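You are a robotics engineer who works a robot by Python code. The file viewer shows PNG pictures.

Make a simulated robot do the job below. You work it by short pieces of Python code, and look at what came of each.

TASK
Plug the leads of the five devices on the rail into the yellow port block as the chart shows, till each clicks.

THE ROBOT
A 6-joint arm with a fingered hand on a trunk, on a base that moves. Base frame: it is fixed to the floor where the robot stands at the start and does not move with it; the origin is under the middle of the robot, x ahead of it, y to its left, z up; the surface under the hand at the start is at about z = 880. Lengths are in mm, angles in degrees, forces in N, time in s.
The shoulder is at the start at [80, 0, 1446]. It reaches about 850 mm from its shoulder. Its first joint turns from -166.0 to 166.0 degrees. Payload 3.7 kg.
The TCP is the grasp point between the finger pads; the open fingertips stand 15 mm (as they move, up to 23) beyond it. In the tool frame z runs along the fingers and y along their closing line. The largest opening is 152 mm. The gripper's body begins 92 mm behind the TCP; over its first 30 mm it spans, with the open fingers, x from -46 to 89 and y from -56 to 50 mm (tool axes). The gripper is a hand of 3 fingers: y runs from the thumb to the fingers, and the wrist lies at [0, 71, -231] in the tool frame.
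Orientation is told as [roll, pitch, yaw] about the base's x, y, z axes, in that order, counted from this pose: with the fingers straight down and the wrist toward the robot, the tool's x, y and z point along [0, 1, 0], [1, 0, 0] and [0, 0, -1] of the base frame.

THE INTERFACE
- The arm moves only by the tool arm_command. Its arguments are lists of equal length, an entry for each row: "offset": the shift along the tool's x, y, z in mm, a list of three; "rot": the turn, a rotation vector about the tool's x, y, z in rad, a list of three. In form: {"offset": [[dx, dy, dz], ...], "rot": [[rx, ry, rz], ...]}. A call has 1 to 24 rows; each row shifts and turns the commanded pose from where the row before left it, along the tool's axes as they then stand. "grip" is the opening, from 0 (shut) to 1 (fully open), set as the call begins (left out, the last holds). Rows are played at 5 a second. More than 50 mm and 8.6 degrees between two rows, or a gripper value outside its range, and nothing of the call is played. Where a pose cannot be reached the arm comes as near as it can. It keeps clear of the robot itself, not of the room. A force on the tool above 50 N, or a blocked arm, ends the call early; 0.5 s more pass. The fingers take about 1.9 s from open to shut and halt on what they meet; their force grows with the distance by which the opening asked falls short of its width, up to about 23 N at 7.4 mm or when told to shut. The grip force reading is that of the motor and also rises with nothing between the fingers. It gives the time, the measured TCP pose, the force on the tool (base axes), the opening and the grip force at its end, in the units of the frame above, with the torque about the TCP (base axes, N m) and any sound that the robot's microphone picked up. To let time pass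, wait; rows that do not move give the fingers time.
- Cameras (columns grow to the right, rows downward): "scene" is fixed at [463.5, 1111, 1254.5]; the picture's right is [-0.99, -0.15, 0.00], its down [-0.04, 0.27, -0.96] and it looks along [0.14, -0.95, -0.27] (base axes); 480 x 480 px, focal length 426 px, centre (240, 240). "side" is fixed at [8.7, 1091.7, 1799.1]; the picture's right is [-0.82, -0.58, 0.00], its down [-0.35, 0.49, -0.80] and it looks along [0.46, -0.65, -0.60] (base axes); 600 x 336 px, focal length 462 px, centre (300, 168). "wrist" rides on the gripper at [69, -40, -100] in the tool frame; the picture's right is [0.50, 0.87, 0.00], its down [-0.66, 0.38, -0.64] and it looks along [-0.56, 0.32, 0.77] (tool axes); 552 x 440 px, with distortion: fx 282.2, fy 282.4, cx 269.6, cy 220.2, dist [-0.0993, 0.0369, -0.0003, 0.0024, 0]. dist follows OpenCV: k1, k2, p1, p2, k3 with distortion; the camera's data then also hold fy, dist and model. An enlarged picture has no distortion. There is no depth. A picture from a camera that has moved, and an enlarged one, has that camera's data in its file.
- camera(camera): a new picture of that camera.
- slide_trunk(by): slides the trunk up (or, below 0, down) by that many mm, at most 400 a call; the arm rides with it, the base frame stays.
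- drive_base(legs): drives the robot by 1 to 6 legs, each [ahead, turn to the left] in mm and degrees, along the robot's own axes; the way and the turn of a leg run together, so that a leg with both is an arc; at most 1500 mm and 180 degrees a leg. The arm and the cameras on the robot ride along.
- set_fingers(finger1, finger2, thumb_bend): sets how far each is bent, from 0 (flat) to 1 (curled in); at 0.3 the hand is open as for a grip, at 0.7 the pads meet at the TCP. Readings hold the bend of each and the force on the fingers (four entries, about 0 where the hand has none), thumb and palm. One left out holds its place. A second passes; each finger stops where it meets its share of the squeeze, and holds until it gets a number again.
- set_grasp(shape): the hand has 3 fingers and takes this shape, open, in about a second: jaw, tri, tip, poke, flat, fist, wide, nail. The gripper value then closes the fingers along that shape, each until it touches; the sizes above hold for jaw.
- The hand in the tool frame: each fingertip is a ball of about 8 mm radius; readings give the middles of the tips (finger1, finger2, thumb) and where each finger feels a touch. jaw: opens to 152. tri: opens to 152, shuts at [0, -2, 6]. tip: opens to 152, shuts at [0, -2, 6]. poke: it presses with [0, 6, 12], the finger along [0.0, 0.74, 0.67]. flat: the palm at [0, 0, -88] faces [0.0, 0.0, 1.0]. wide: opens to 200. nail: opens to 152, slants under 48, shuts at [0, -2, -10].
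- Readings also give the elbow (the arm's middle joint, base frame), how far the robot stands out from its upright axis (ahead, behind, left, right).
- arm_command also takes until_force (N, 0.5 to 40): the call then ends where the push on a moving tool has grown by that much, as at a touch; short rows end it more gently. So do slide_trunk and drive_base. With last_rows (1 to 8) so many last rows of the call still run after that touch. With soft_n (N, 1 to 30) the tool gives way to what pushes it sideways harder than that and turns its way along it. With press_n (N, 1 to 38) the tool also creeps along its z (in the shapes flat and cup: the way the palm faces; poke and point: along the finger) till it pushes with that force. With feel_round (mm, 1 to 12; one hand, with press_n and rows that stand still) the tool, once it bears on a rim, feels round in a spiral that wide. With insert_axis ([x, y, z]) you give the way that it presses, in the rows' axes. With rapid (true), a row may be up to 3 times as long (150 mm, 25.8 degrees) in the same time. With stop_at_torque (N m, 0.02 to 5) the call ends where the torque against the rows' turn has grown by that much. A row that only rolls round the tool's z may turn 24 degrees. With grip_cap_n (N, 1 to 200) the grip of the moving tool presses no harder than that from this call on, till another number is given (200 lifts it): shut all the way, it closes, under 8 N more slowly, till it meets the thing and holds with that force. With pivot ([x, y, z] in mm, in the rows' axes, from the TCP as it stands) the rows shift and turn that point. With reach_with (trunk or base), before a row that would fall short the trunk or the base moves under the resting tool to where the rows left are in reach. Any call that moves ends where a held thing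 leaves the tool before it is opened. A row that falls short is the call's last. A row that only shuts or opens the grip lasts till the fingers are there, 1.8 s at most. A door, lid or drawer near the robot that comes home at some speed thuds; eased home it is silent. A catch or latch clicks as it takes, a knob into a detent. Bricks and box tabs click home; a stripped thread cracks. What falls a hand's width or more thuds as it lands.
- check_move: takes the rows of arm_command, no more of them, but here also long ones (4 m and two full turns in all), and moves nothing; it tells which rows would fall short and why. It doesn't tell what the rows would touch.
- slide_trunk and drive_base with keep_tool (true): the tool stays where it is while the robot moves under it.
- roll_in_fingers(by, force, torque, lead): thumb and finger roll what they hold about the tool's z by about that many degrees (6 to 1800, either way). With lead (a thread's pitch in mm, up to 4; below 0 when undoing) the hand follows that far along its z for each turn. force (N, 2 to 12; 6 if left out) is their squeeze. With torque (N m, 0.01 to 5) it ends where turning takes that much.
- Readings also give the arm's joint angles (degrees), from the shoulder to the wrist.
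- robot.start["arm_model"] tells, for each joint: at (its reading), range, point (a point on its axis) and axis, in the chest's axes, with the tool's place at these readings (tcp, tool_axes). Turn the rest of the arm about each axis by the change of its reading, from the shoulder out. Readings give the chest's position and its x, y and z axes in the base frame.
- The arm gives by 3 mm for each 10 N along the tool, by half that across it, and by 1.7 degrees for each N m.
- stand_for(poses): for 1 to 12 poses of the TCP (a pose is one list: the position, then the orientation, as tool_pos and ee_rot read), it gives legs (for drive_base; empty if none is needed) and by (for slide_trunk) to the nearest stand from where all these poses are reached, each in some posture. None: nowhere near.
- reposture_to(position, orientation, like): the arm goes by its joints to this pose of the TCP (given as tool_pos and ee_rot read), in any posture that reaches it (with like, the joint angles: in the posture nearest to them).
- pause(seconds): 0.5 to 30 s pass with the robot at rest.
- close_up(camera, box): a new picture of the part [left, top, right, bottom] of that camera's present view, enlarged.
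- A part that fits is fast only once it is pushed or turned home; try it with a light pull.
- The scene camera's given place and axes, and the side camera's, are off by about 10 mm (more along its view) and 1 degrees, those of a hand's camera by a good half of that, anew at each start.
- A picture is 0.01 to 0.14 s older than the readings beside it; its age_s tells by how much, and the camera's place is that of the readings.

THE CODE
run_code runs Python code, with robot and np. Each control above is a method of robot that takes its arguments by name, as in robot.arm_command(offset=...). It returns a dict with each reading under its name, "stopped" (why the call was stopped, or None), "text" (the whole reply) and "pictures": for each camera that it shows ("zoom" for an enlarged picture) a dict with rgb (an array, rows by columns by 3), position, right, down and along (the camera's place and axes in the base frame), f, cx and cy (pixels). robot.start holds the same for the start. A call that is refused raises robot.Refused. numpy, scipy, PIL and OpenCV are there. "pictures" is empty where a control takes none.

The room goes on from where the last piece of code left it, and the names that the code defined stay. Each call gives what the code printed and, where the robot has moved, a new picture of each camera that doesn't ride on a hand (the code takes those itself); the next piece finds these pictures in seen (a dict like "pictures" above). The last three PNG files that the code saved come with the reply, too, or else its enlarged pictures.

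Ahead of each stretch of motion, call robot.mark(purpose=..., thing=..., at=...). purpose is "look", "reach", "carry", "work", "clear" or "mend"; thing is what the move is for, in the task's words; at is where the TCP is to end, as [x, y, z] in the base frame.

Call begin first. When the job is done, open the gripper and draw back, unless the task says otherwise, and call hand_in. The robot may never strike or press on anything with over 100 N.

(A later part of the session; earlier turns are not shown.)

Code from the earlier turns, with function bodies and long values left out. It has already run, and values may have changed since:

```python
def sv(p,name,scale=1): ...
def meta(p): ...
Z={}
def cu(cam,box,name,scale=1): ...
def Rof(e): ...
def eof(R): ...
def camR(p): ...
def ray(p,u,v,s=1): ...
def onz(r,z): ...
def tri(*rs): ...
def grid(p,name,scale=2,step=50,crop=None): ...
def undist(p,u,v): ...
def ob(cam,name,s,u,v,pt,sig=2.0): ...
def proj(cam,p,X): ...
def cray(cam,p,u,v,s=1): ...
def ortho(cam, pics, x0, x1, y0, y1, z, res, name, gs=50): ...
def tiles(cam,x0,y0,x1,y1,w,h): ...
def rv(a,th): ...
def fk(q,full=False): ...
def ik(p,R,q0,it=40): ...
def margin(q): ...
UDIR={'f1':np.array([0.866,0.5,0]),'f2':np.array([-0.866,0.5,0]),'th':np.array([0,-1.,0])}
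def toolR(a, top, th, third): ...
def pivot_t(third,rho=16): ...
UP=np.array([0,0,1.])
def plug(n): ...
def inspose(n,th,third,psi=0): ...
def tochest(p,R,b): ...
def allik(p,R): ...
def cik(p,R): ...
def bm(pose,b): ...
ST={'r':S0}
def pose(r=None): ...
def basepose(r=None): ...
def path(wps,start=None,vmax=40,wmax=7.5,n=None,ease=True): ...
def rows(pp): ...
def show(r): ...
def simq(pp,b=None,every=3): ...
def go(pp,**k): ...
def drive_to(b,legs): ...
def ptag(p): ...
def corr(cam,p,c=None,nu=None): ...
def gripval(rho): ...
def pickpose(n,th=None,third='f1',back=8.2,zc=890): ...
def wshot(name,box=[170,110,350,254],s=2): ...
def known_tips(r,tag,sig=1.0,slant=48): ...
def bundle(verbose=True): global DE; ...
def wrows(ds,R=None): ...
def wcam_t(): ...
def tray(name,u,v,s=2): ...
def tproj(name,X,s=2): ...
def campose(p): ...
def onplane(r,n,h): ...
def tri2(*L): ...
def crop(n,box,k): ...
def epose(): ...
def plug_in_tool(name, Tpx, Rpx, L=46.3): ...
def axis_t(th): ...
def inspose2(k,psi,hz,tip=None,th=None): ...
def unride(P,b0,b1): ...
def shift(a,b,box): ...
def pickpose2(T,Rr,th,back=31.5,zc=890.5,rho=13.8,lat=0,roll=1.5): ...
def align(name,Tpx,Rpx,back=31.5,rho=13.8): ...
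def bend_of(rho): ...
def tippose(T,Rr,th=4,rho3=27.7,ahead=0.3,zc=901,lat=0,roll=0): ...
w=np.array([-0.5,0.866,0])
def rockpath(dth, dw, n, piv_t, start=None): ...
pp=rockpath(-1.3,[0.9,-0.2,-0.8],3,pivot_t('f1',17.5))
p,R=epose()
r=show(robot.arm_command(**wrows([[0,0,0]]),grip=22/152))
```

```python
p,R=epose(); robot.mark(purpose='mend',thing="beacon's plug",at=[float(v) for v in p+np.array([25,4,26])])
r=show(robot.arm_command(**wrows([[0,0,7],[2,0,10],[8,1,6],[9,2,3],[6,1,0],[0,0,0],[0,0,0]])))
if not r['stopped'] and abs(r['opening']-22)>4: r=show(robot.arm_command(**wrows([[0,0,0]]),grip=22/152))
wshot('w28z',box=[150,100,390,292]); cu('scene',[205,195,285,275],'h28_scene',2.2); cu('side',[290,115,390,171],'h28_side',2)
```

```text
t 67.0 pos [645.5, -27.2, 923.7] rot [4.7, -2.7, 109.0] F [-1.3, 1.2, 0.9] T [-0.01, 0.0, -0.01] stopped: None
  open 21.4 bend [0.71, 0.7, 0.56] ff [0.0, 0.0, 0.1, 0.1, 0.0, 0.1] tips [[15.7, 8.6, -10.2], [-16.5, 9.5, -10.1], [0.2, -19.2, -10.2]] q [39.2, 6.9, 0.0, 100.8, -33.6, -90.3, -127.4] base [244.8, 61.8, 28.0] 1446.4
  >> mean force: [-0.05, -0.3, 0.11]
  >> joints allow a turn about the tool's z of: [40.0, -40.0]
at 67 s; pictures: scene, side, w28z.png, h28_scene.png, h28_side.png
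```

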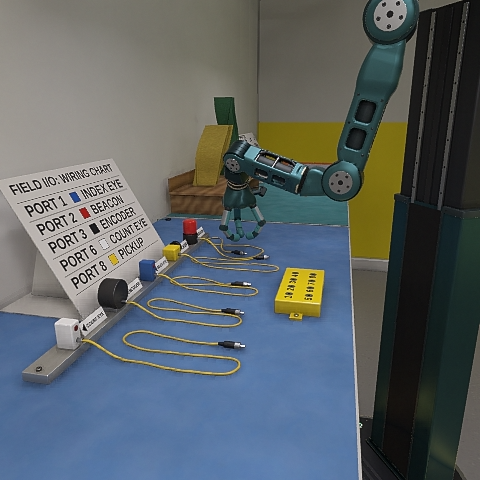

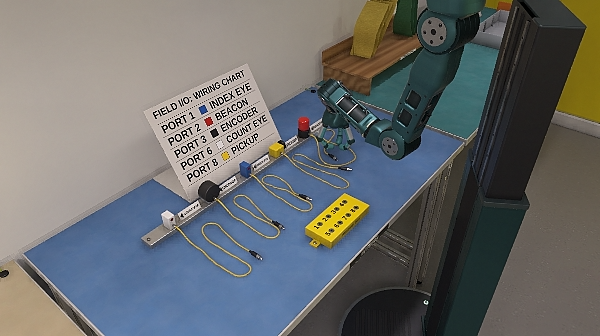

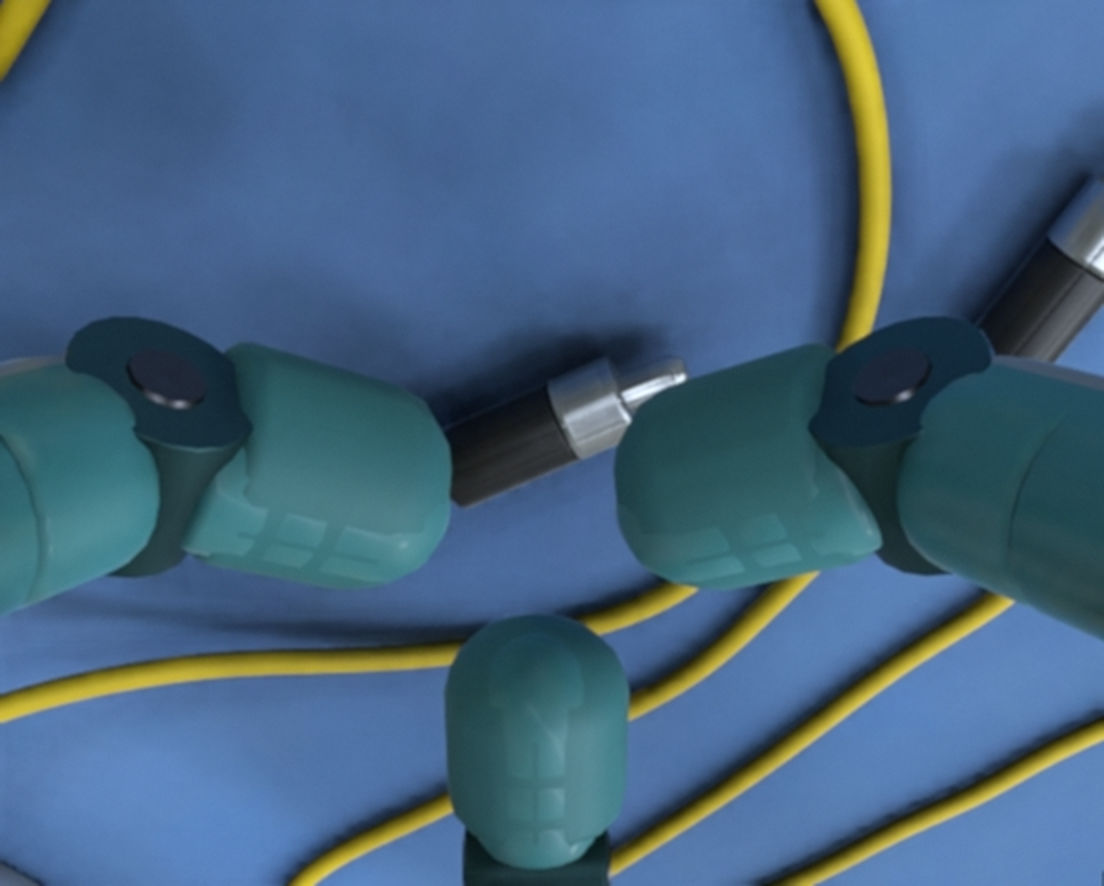

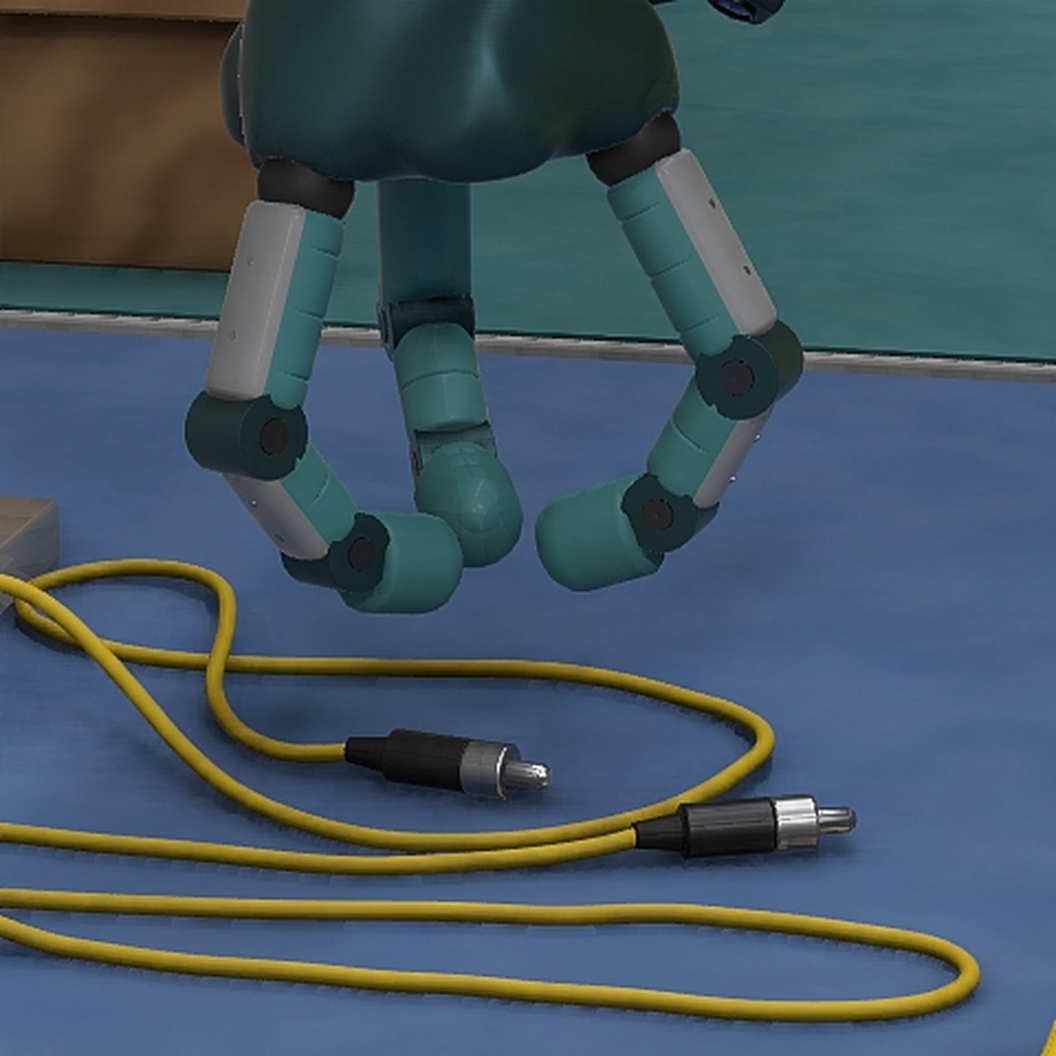

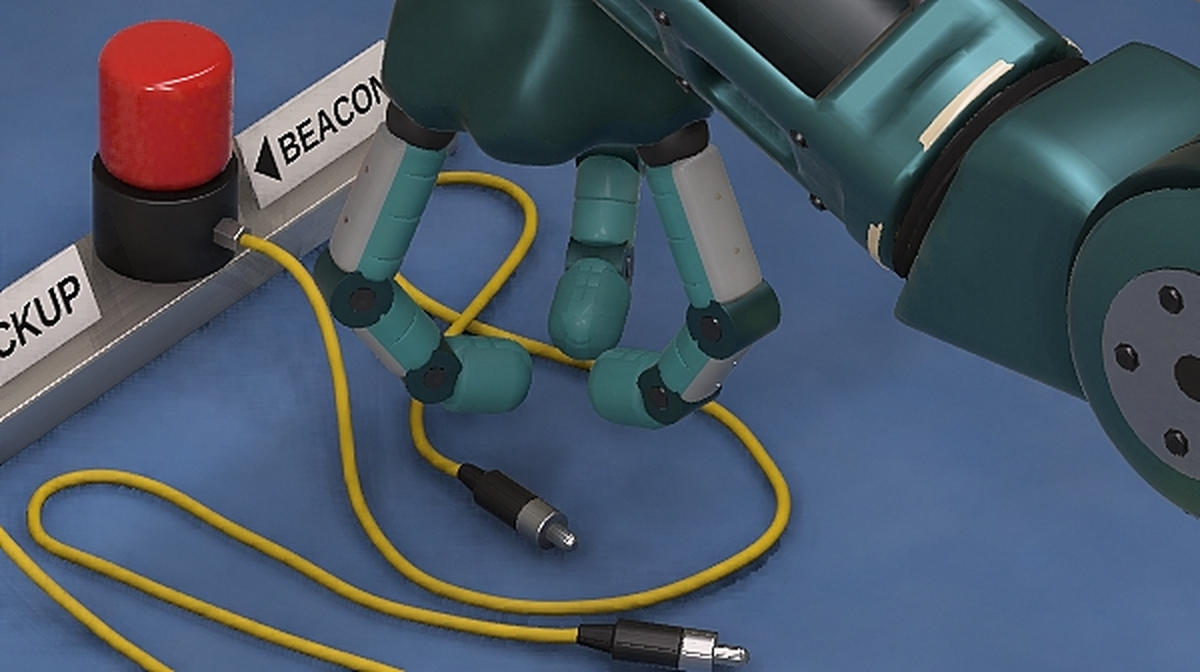

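```python
T=tri2(('scene','h28_scene',552,777,2.2),('side','h28_side',574,543,2)); Rr=tri2(('scene','h28_scene',347,750,2.2),('side','h28_side',465,470,2)); print(T,Rr)
TH=27; ZN=-10.2
def npiv(rho): return -UDIR['f1']*rho/2+np.array([0,0,ZN])
def npose(T,Rr,th=None,back=32.7,zc=891.5,rho=14,lat=0):
    T=np.array(T,float);a=T-np.array(Rr,float);a[2]=0;a/=np.linalg.norm(a); side=np.cross(a,UP)
    R=toolR(a,UP,th or TH,'f1'); g=T-a*back+side*lat; g[2]=zc
    return g-R@npiv(rho),R
PK=npose(T[0],Rr[0]); print(PK[0],eof(PK[1]))
robot.mark(purpose='reach',thing="beacon's plug",at=[float(v) for v in PK[0]])
pp=path([(PK[0]+13*UP,PK[1])],start=epose(),vmax=14,wmax=6); simq(pp,every=3)
r=go(pp)
NB=[150,100,390,292]
wshot('w29z',box=NB); cu('scene',[205,195,285,275],'h29_scene',2.2); cu('side',[290,115,390,171],'h29_side',2)
p,R=epose(); print(p,[p+R@np.array(f) for f in r['fingertips']])
```

```text
(array([630.46,  -9.62, 887.37]), [np.float64(0.22933169878505386), np.float64(0.22933169878506482)]) (array([676.31, -24.27, 886.  ]), [np.float64(0.5349868054784582), np.float64(0.5349868054783565)])
[651.26 -16.26 885.59] [ 23.81 -13.12  99.51]
    0 [645.75 -27.79 925.1 ] 25 [  39    7  101  -34  -90 -127]
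    3 [647.99 -23.09 914.3 ] 20 [  39   13   90  -34  -95 -127]
    6 [650.85 -17.12 900.55] 16 [  39   22   71  -34  -99 -125]
    7 [651.26 -16.26 898.59] 16 [  39   24   68  -33  -99 -124]
t 68.7 pos [651.7, -17.0, 899.5] rot [23.8, -13.4, 99.7] F [0.2, 0.0, 0.1] T [0.01, 0.0, -0.02] stopped: None
  open 21.4 bend [0.71, 0.7, 0.56] ff [0.1, 0.1, 0.0, 0.0, 0.0, 0.1] tips [[15.7, 8.6, -10.2], [-16.5, 9.5, -10.1], [0.2, -19.2, -10.2]] q [38.8, 23.7, 0.0, 68.2, -33.3, -99.0, -124.8] base [244.8, 61.8, 28.0] 1446.3
  >> joints allow a turn about the tool's z of: [50.0, -50.0]
[651.41 -16.65 899.38] [array([640.5 , -13.71, 916.61]), array([668.84,  -4.88, 904.1 ]), array([658.81, -36.54, 904.1 ])]
at 69 s; pictures: scene, side, w29z.png, h29_scene.png, h29_side.png
```

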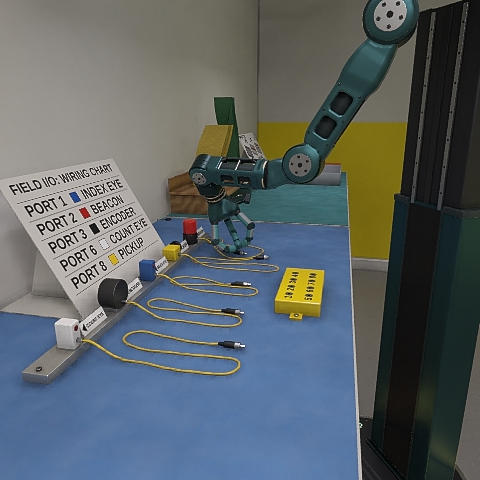

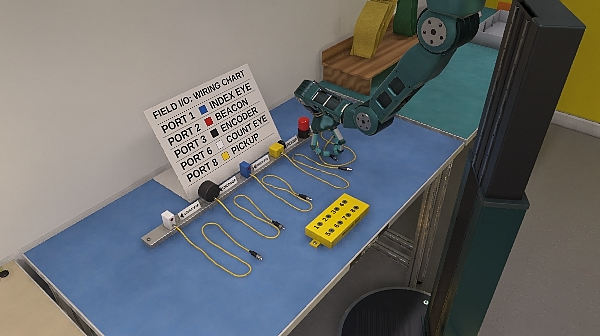

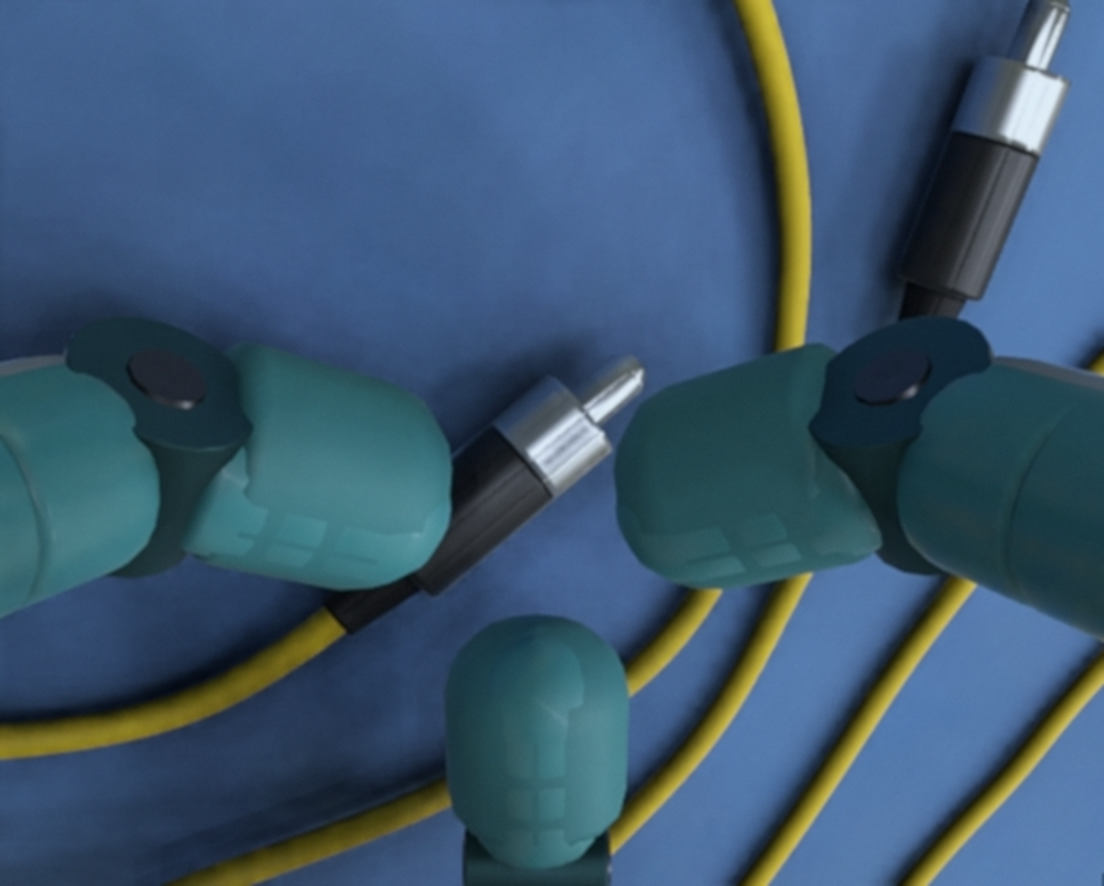

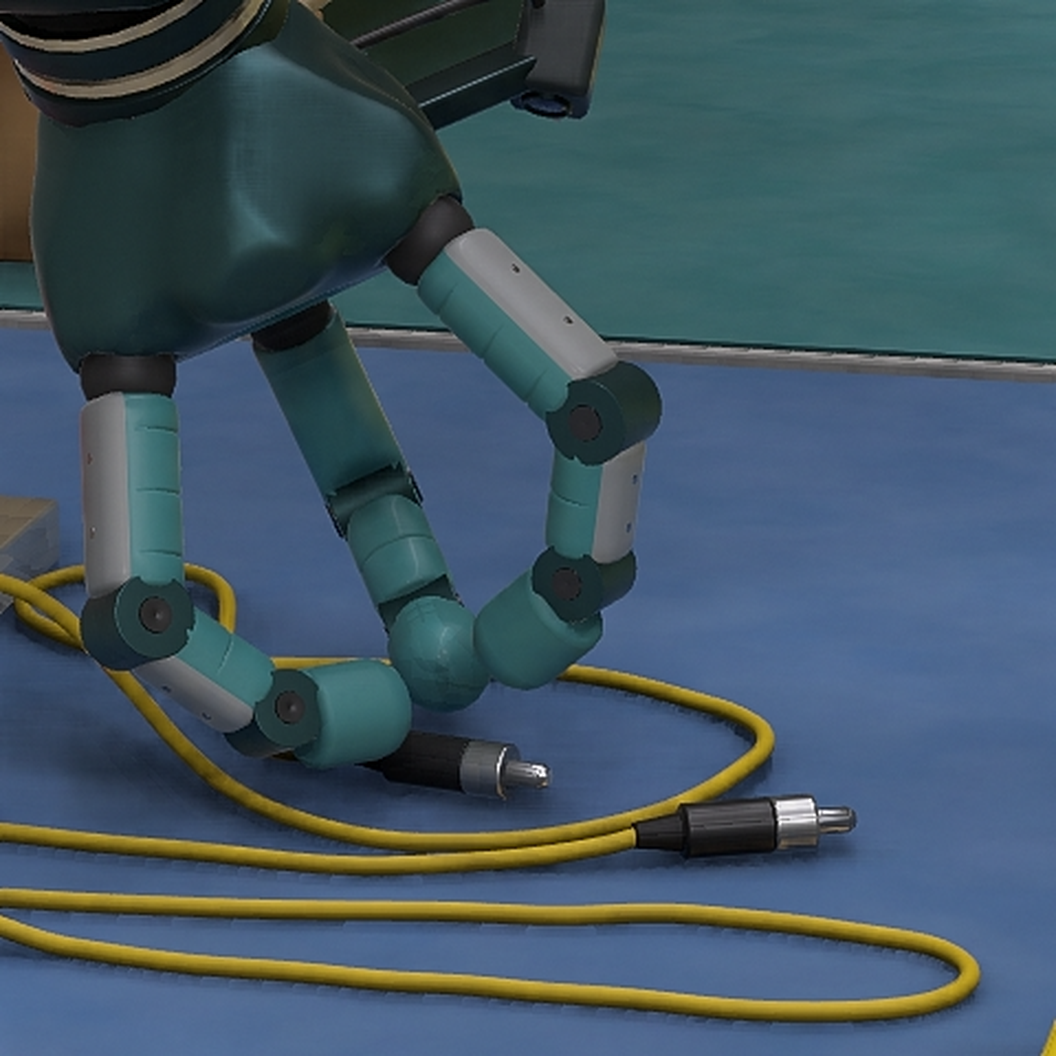

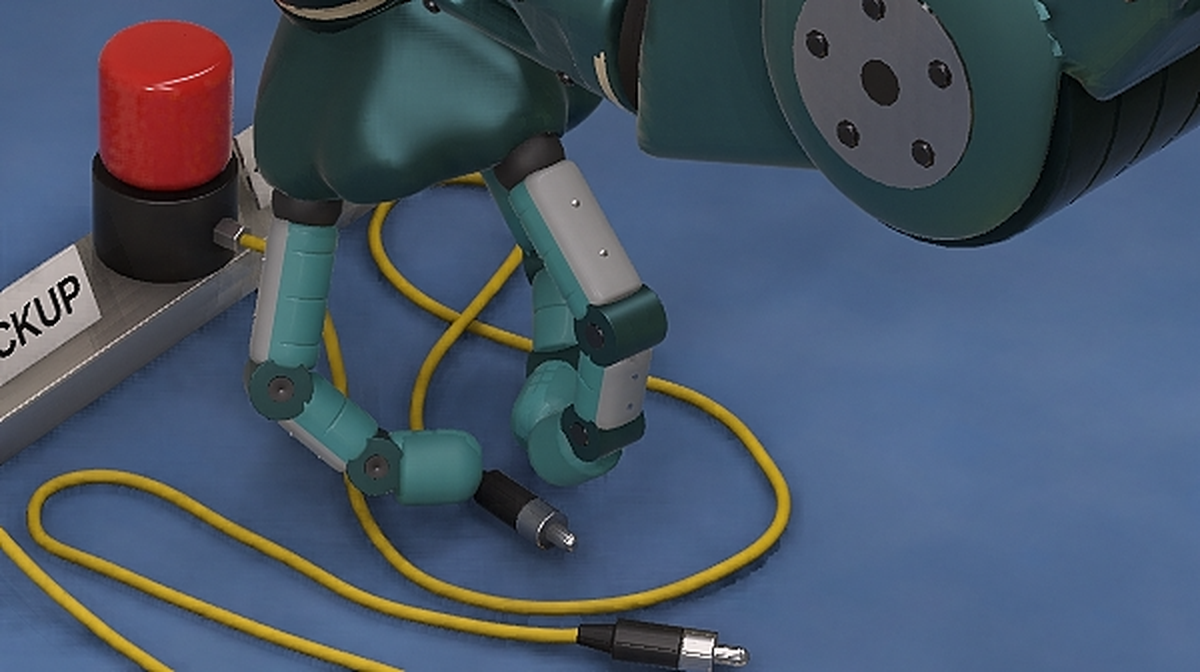

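```python
def nalign(name,Tpx,Rpx,back=32.7,rho=14,bias=0.8):
    p,R=epose(); upt=R.T@UP; h=886.8-p[2]
    T=onplane(tray(name,*Tpx),upt,h); Rr=onplane(tray(name,*Rpx),upt,h); ax=(T-Rr)/np.linalg.norm(T-Rr)
    pv=npiv(rho); al=(T-pv)@ax; off=R@((pv-T)-((pv-T)@ax)*ax); a=R@ax; side=np.cross(a,UP); lat=off@side-bias
    print('len %.1f along %.1f lateral %.1f height %.1f plug heading %.1f hand heading %.1f'%(np.linalg.norm(T-Rr),al,lat,off[2],np.degrees(np.arctan2(-a[1],-a[0])),np.degrees(np.arctan2(*(-(R@axis_t(TH)))[[1,0]]))))
    return -a*(back-al),side,lat
da,side,lat=nalign('w29z',(638,365),(338,620))
p,R=epose()
for n,f in zip(['f1','f2','th'],r['fingertips']): print(n,p+R@(np.array(f)+19.6*UDIR[n]-3.8*UP))
for uv in [(340,400),(347,470),(365,535),(400,578),(460,600)]: print(onz(cray('side',Z['h28_side'],*uv,2),883.2))
```

```text
len 46.2 along 31.5 lateral -1.1 height 18.5 plug heading -16.0 hand heading -17.5
f1 [625.49  -9.04 928.91]
f2 [683.91   8.17 903.1 ]
th [663.69 -55.86 902.94]
[726.41 -36.06 883.2 ]
[705.28  -7.62 883.2 ]
[683.67  16.02 883.2 ]
[664.5   27.52 883.2 ]
[645.3   26.54 883.2 ]
at 69 s; pictures: none, as the robot has not moved
```

```python
a=np.cross(UP,side); a/=np.linalg.norm(a); print(a)
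d=da-side*lat+a*15
ds=[np.r_[d[:2]*0.45,-1.5],np.r_[d[:2]*0.4,-2.5],np.r_[d[:2]*0.15,-3],[0,0,-2.5]]+[[0,0,-1]]*8
r=show(robot.arm_command(**wrows(ds),until_force=3))
wshot('w30z',box=NB); cu('scene',[205,195,285,275],'h30_scene',2.2); cu('side',[290,115,390,171],'h30_side',2)
p,R=epose(); print(p,[p+R@np.array(f) for f in r['fingertips']])
```

```text
[-0.96  0.28  0.  ]
t 71.2 pos [638.6, -11.6, 886.4] rot [23.5, -13.3, 99.9] F [-0.7, 0.2, 1.8] T [0.05, -0.08, 0.02] stopped: stopped in row 10: the force on the tool changed by as much as was asked; the commanded pose now lies on the row's line, as far along as the tool got
  open 21.5 bend [0.71, 0.7, 0.56] ff [0.0, 0.0, 0.0, 0.0, 0.1, 0.0] tips [[15.7, 8.6, -10.2], [-16.5, 9.5, -10.1], [0.2, -19.2, -10.2]] q [38.5, 21.1, 0.0, 69.6, -33.1, -97.8, -123.8] base [244.8, 61.8, 28.0] 1445.6
  >> joints allow a turn about the tool's z of: [60.0, -50.0]
  >> stopped in row 10: the force on the tool changed by as much as was asked; the commanded pose now lies on the row's line, as far along as the tool got
[638.45 -11.09 886.78] [array([627.45,  -8.16, 903.95]), array([655.85,   0.69, 891.57]), array([645.85, -30.97, 891.55])]
at 71 s; pictures: scene, side, w30z.png, h30_scene.png, h30_side.png
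```

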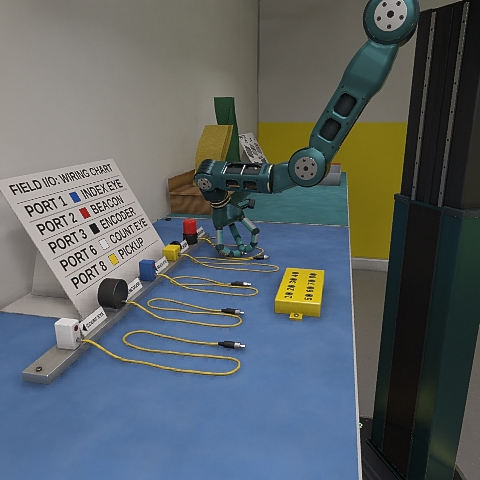

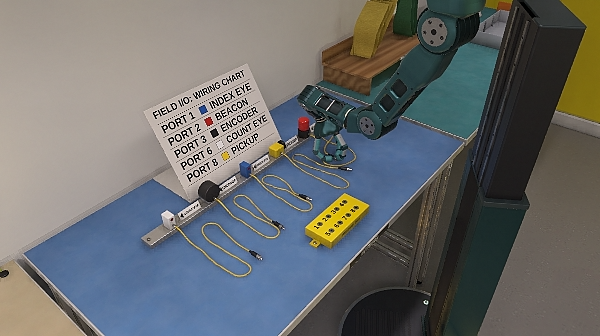

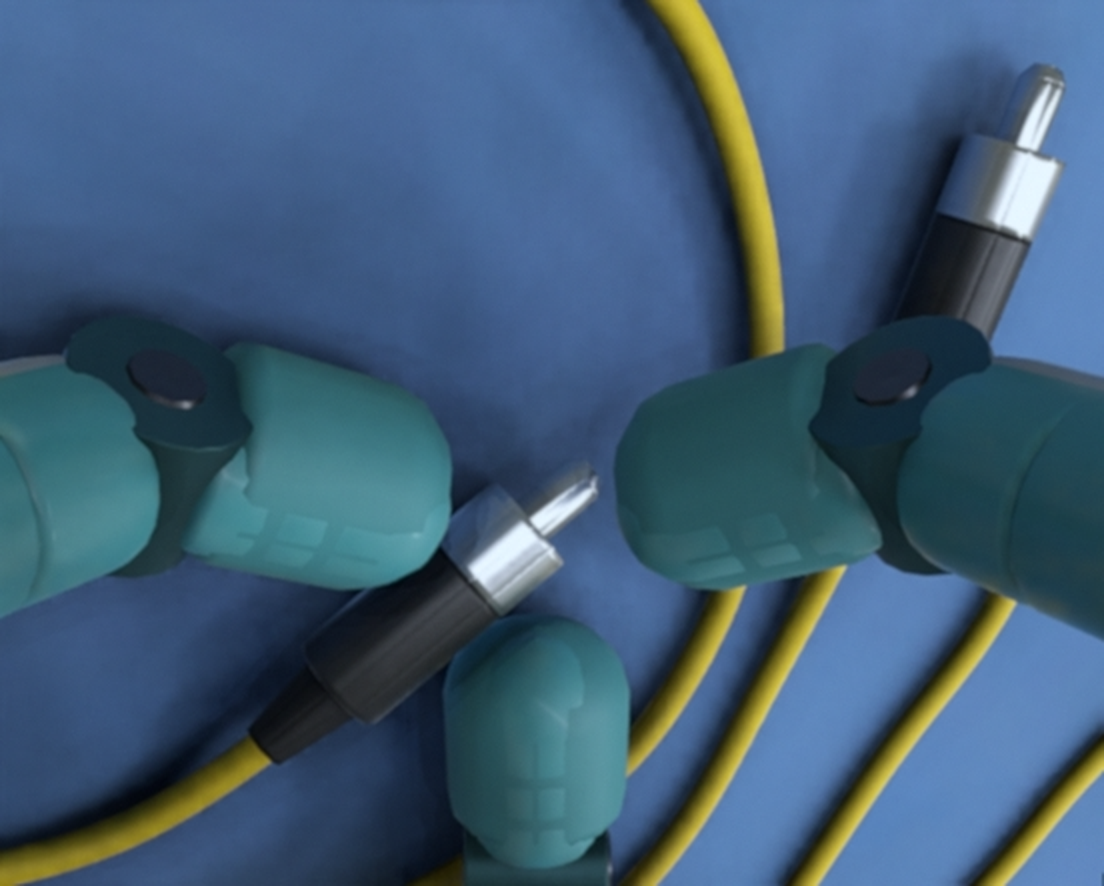

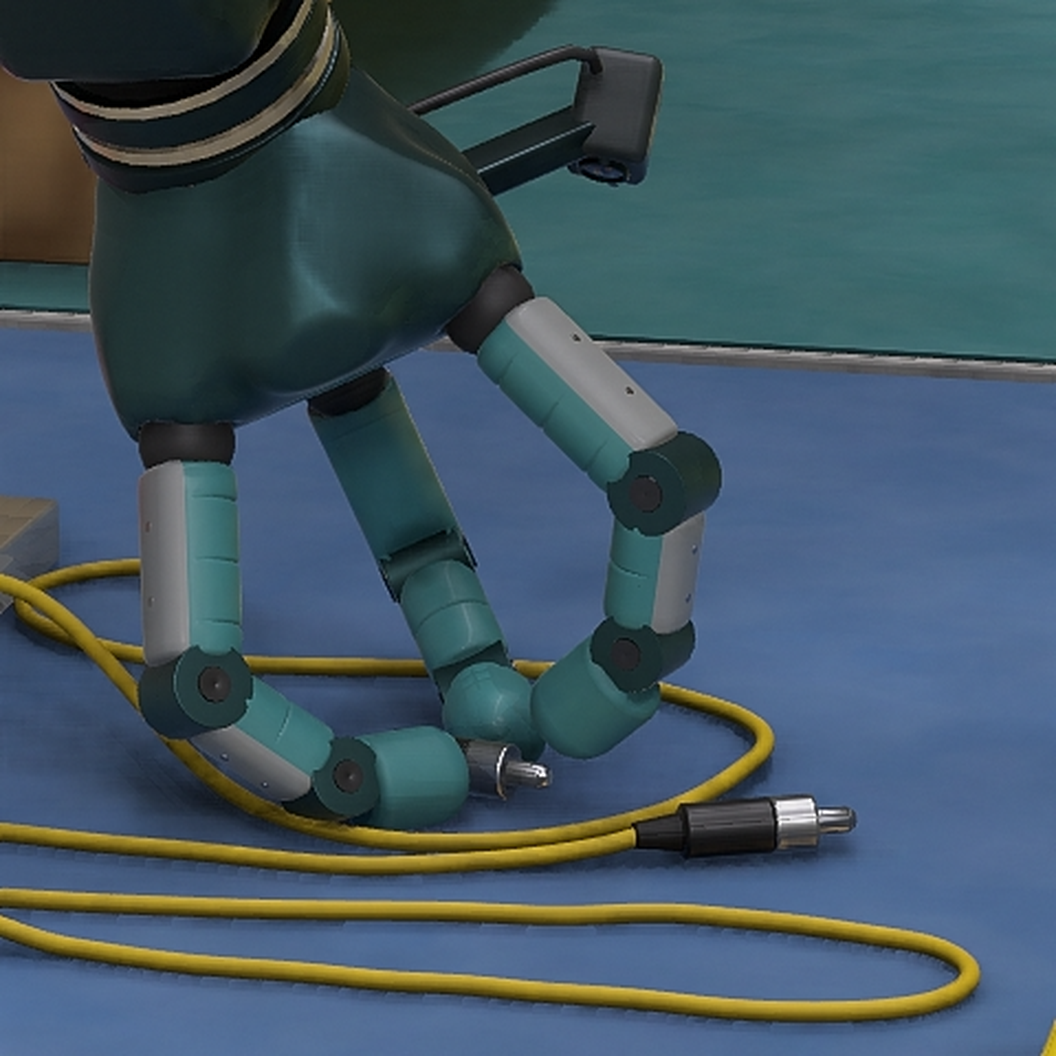

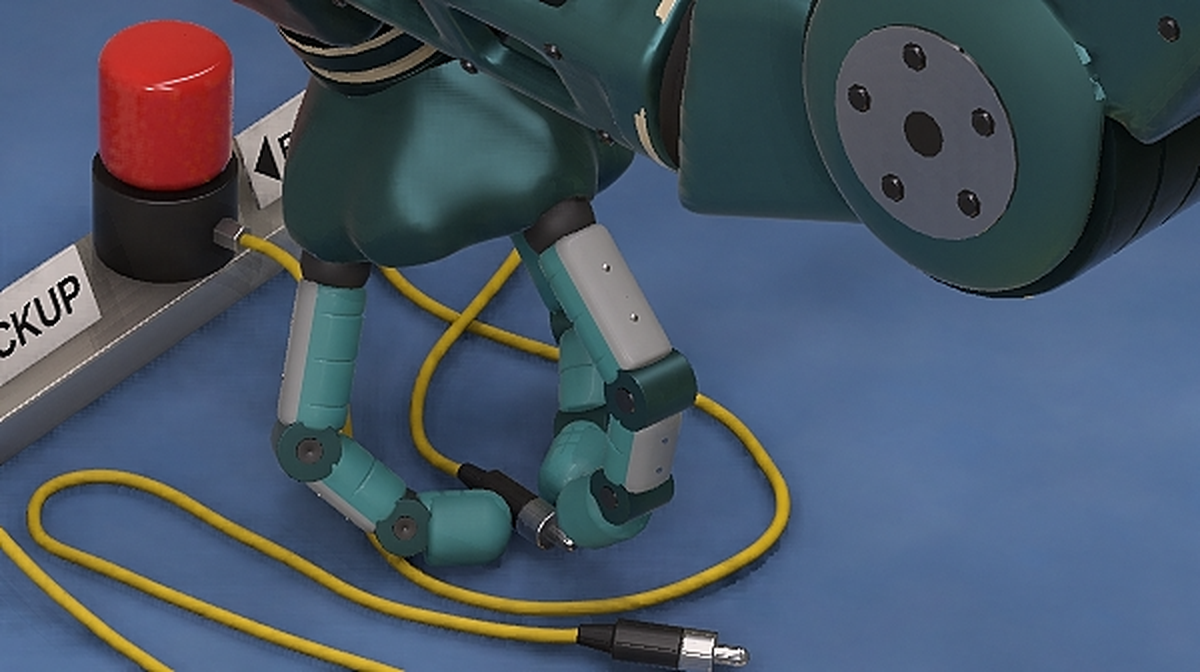

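```python
import inspect
print(UDIR,UP,w,TH)
print(ST['r']['text'])
wshot('w31z',NB)
cu('scene',[205,195,285,275],'s31',2.2)
cu('side',[290,115,390,171],'d31',2)
```

```text
{'f1': array([0.87, 0.5 , 0.  ]), 'f2': array([-0.87,  0.5 ,  0.  ]), 'th': array([ 0., -1.,  0.])} [0. 0. 1.] [-0.5   0.87  0.  ] 27
time_s: 71.2
tool_pos: [638.6, -11.6, 886.4]
ee_rot: [23.5, -13.3, 99.9]
wrist_force: [-0.7, 0.2, 1.8]
torque: [0.05, -0.08, 0.02]
opening: 21.5
finger_force: 0.1
shape: nail
bend: [0.71, 0.7, 0.56]
finger forces: [0.0, 0.0, 0.0, 0.0, 0.1, 0.0]
fingertips: [[15.7, 8.6, -10.2], [-16.5, 9.5, -10.1], [0.2, -19.2, -10.2]]
joint angles: [38.5, 21.1, 0.0, 69.6, -33.1, -97.8, -123.8]
elbow: [466.8, 70.9, 1139.3]
joints allow a turn about the tool's z of: [60.0, -50.0]
trunk travel left (down, up): [-806.0, 34.0]
robot x, y, heading: [244.8, 61.8, 28.0]
stands out: [468.0, 268.0, 304.0, 339.0]
chest position: [244.3, 61.0, 1445.6]
chest axes: [[0.8819, 0.4714, 0.0], [-0.4714, 0.8819, 0.0], [0.0, 0.0, 1.0]]
stopped in row 10: the force on the tool changed by as much as was asked; the commanded pose now lies on the row's line, as far along as the tool got
at 71 s; pictures: w31z.png, s31.png, d31.png
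```

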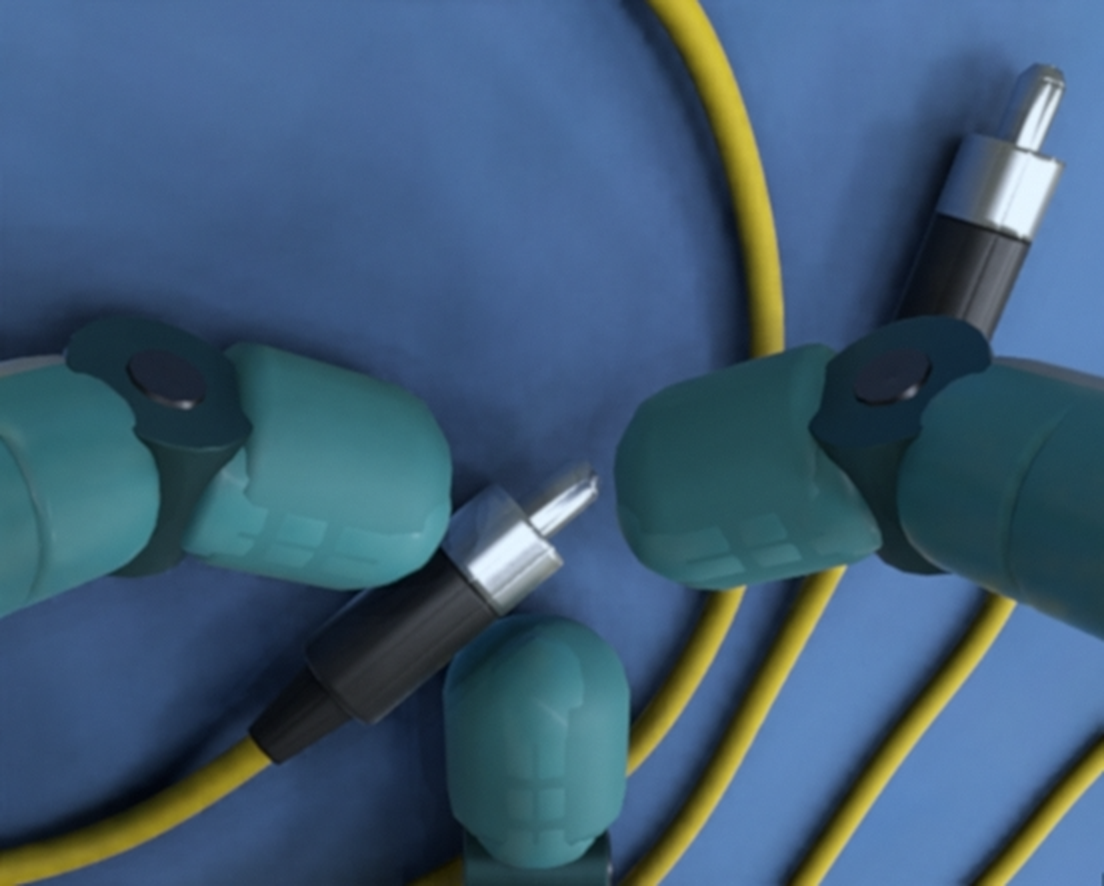

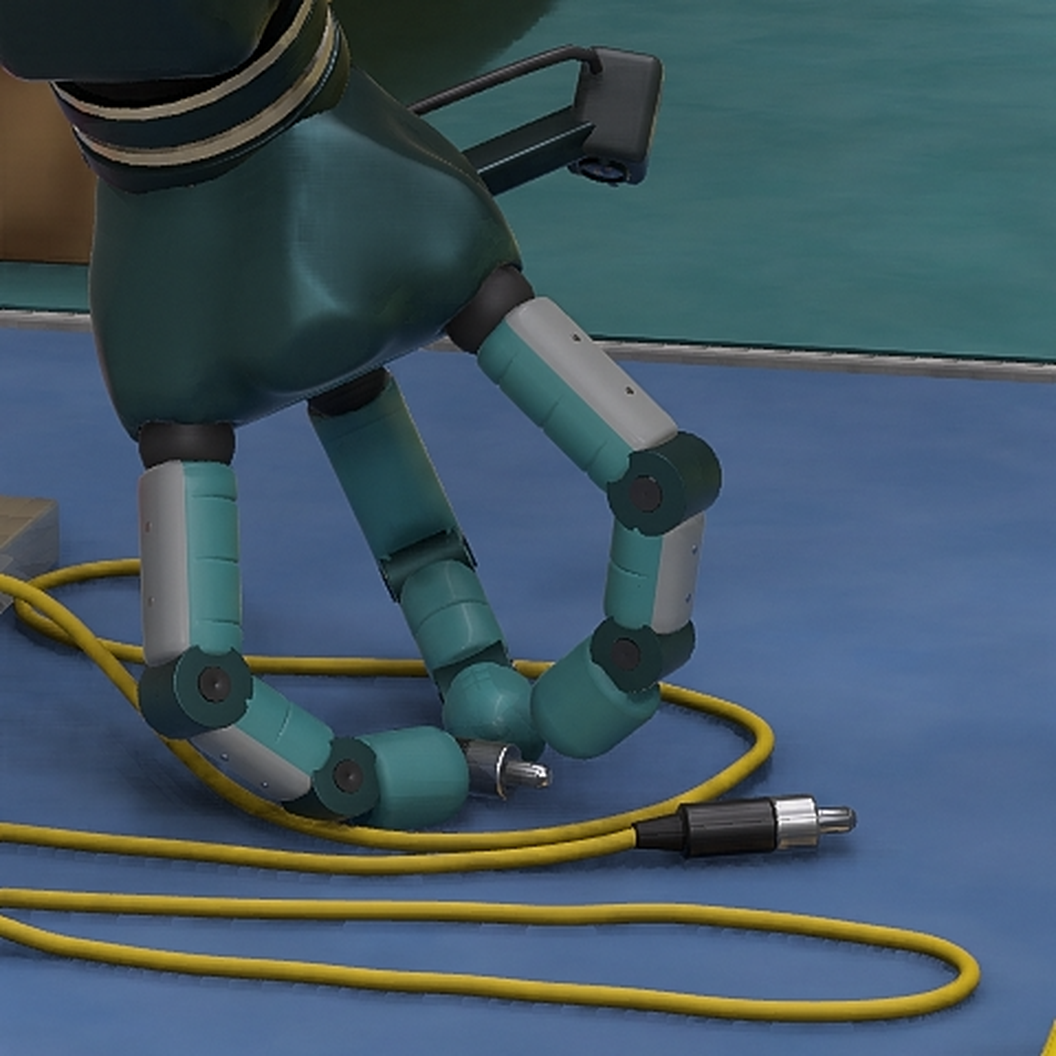

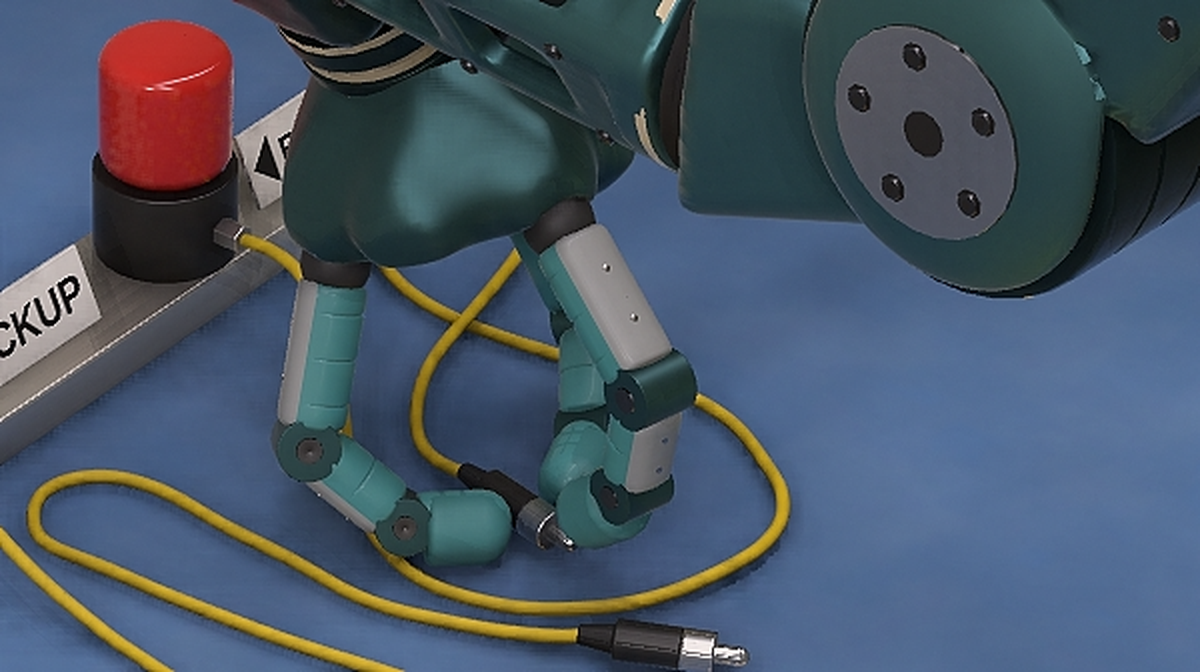

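```python
d,side,lat=nalign('w31z',(590,472),(261,749))
print(d,side,lat)
tgt=pose()[0]+d-side*lat
robot.mark(purpose='reach',thing="beacon's plug",at=tgt.round(0).tolist())
dd=d-side*lat
r=show(robot.arm_command(**wrows([dd*0.1+UP*0.7,dd*0.25,dd*0.3,dd*0.25,dd*0.1,[0,0,0]])))
wshot('w32z',NB)
cu('scene',[205,195,285,275],'s32',2.2)
cu('side',[290,115,390,171],'d32',2)
```

```text
len 46.3 along 17.6 lateral 0.1 height 5.9 plug heading -16.2 hand heading -17.4
[14.46 -4.21  0.  ] [ 0.28  0.96 -0.  ] 0.05730994748548457
t 72.7 pos [652.2, -16.1, 886.8] rot [23.7, -13.3, 100.0] F [-1.4, 0.9, 0.5] T [0.05, -0.03, 0.05] stopped: None
  open 21.7 bend [0.71, 0.71, 0.56] ff [0.1, 0.0, 0.1, 0.0, 0.1, 0.1] tips [[15.7, 8.6, -10.2], [-16.3, 8.6, -10.4], [0.2, -19.2, -10.2]] q [38.7, 24.0, 0.0, 64.9, -33.0, -96.3, -123.1] base [244.8, 61.8, 28.0] 1445.6
  >> joints allow a turn about the tool's z of: [50.0, -50.0]
at 73 s; pictures: scene, side, w32z.png, s32.png, d32.png
```

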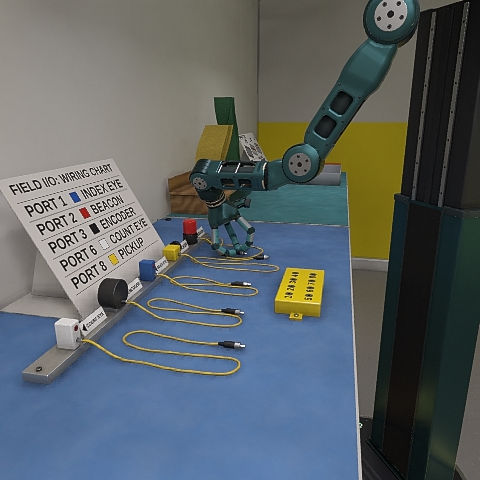

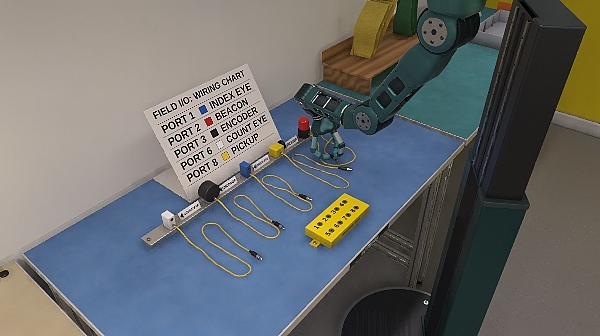

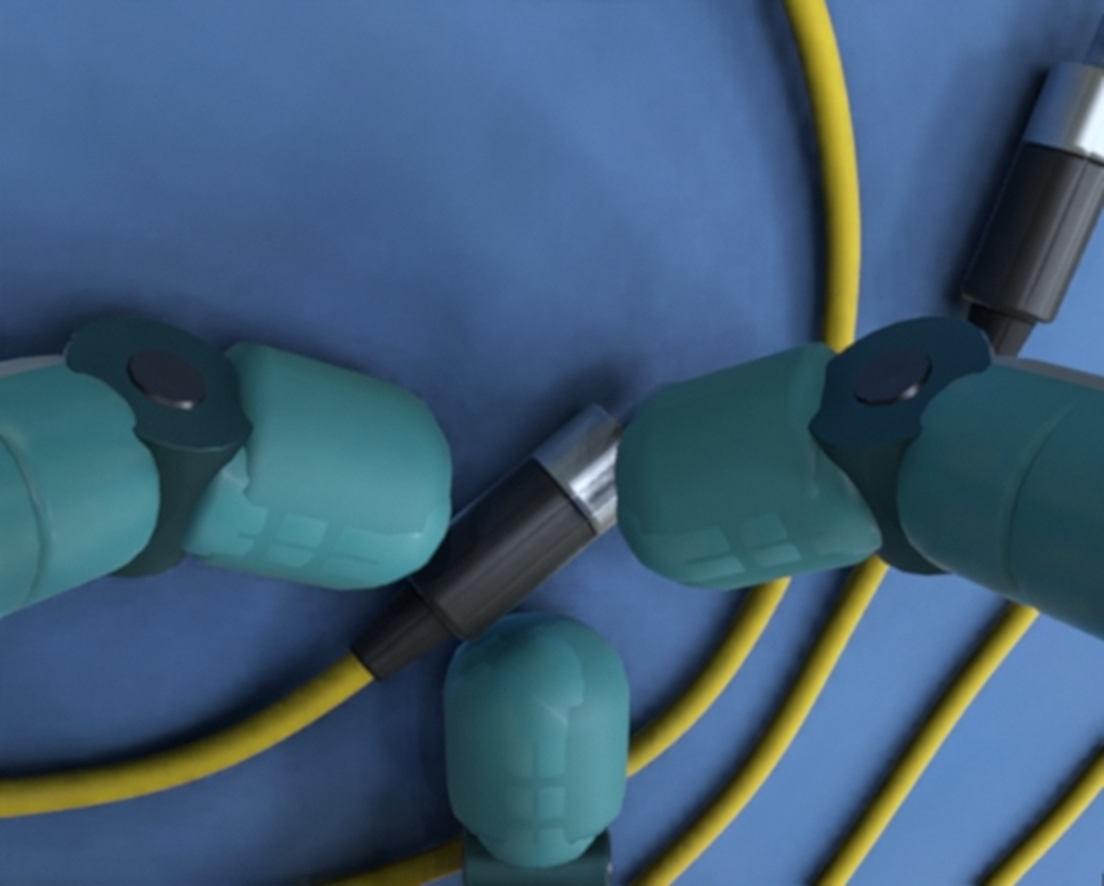

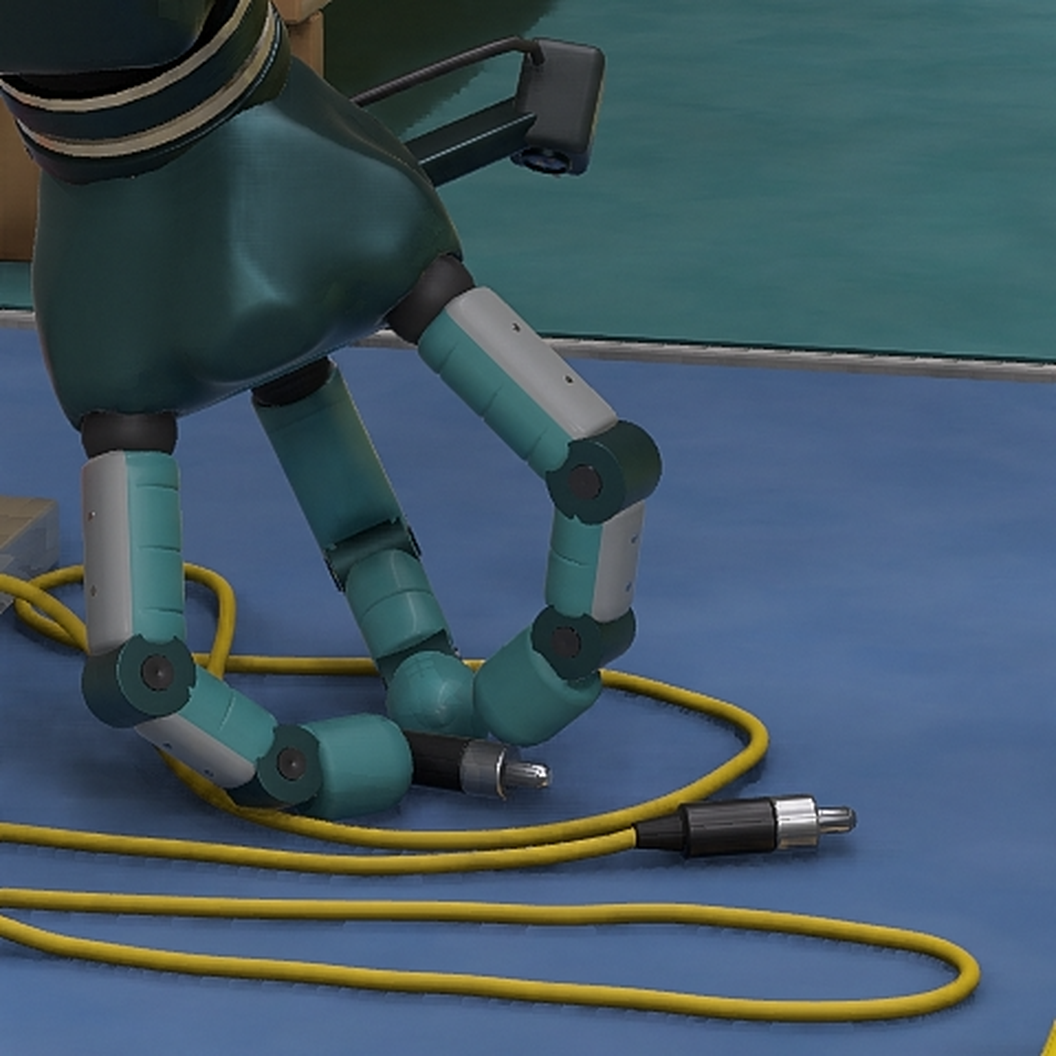

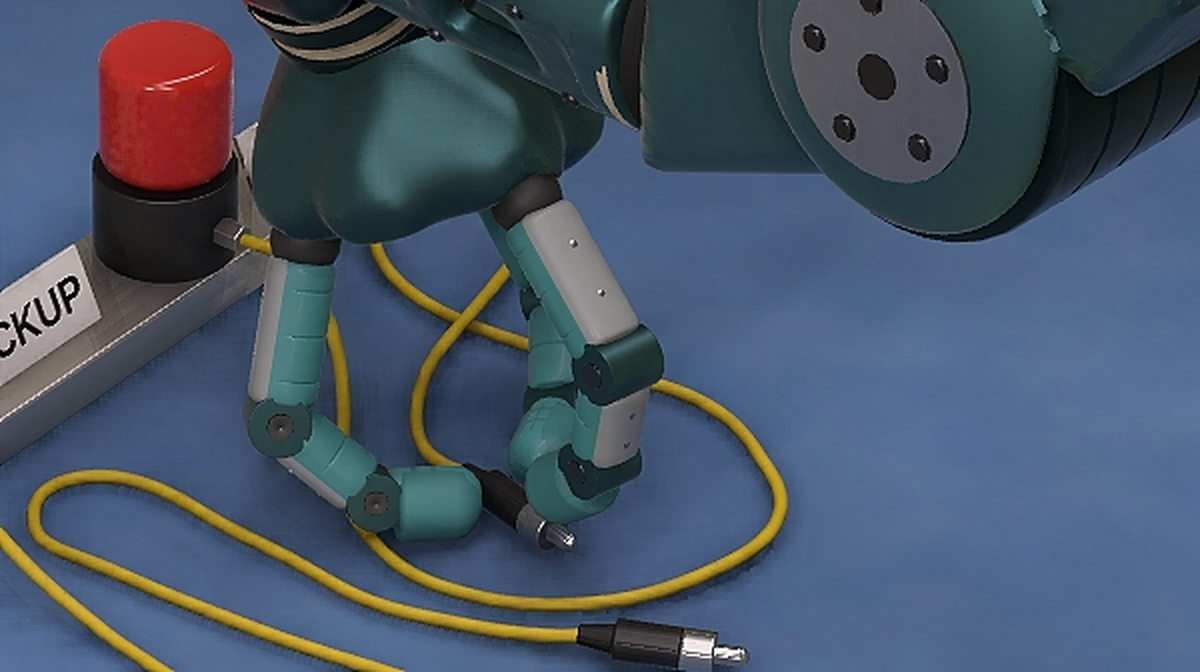

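```python
r=show(robot.arm_command(**wrows([[0,0,-0.8],[0,0,-0.7],[0,0,0],[0,0,0]])))
wshot('w33z',NB)
cu('scene',[225,225,275,275],'s33',2.2)
```

```text
t 73.6 pos [652.2, -16.4, 884.9] rot [23.6, -13.4, 100.0] F [-2.7, -0.4, 3.3] T [0.09, -0.1, 0.09] stopped: None
  open 21.5 bend [0.71, 0.7, 0.56] ff [0.0, 0.1, 0.0, 0.0, 0.0, 0.0] tips [[15.7, 8.6, -10.2], [-16.3, 8.6, -10.4], [0.2, -19.2, -10.2]] q [38.8, 24.1, 0.0, 64.5, -32.9, -95.9, -122.9] base [244.8, 61.8, 28.0] 1445.8
  >> mean force: [-2.35, -0.03, 3.62]
  >> joints allow a turn about the tool's z of: [40.0, -50.0]
at 74 s; pictures: scene, side, w33z.png, s33.png
```

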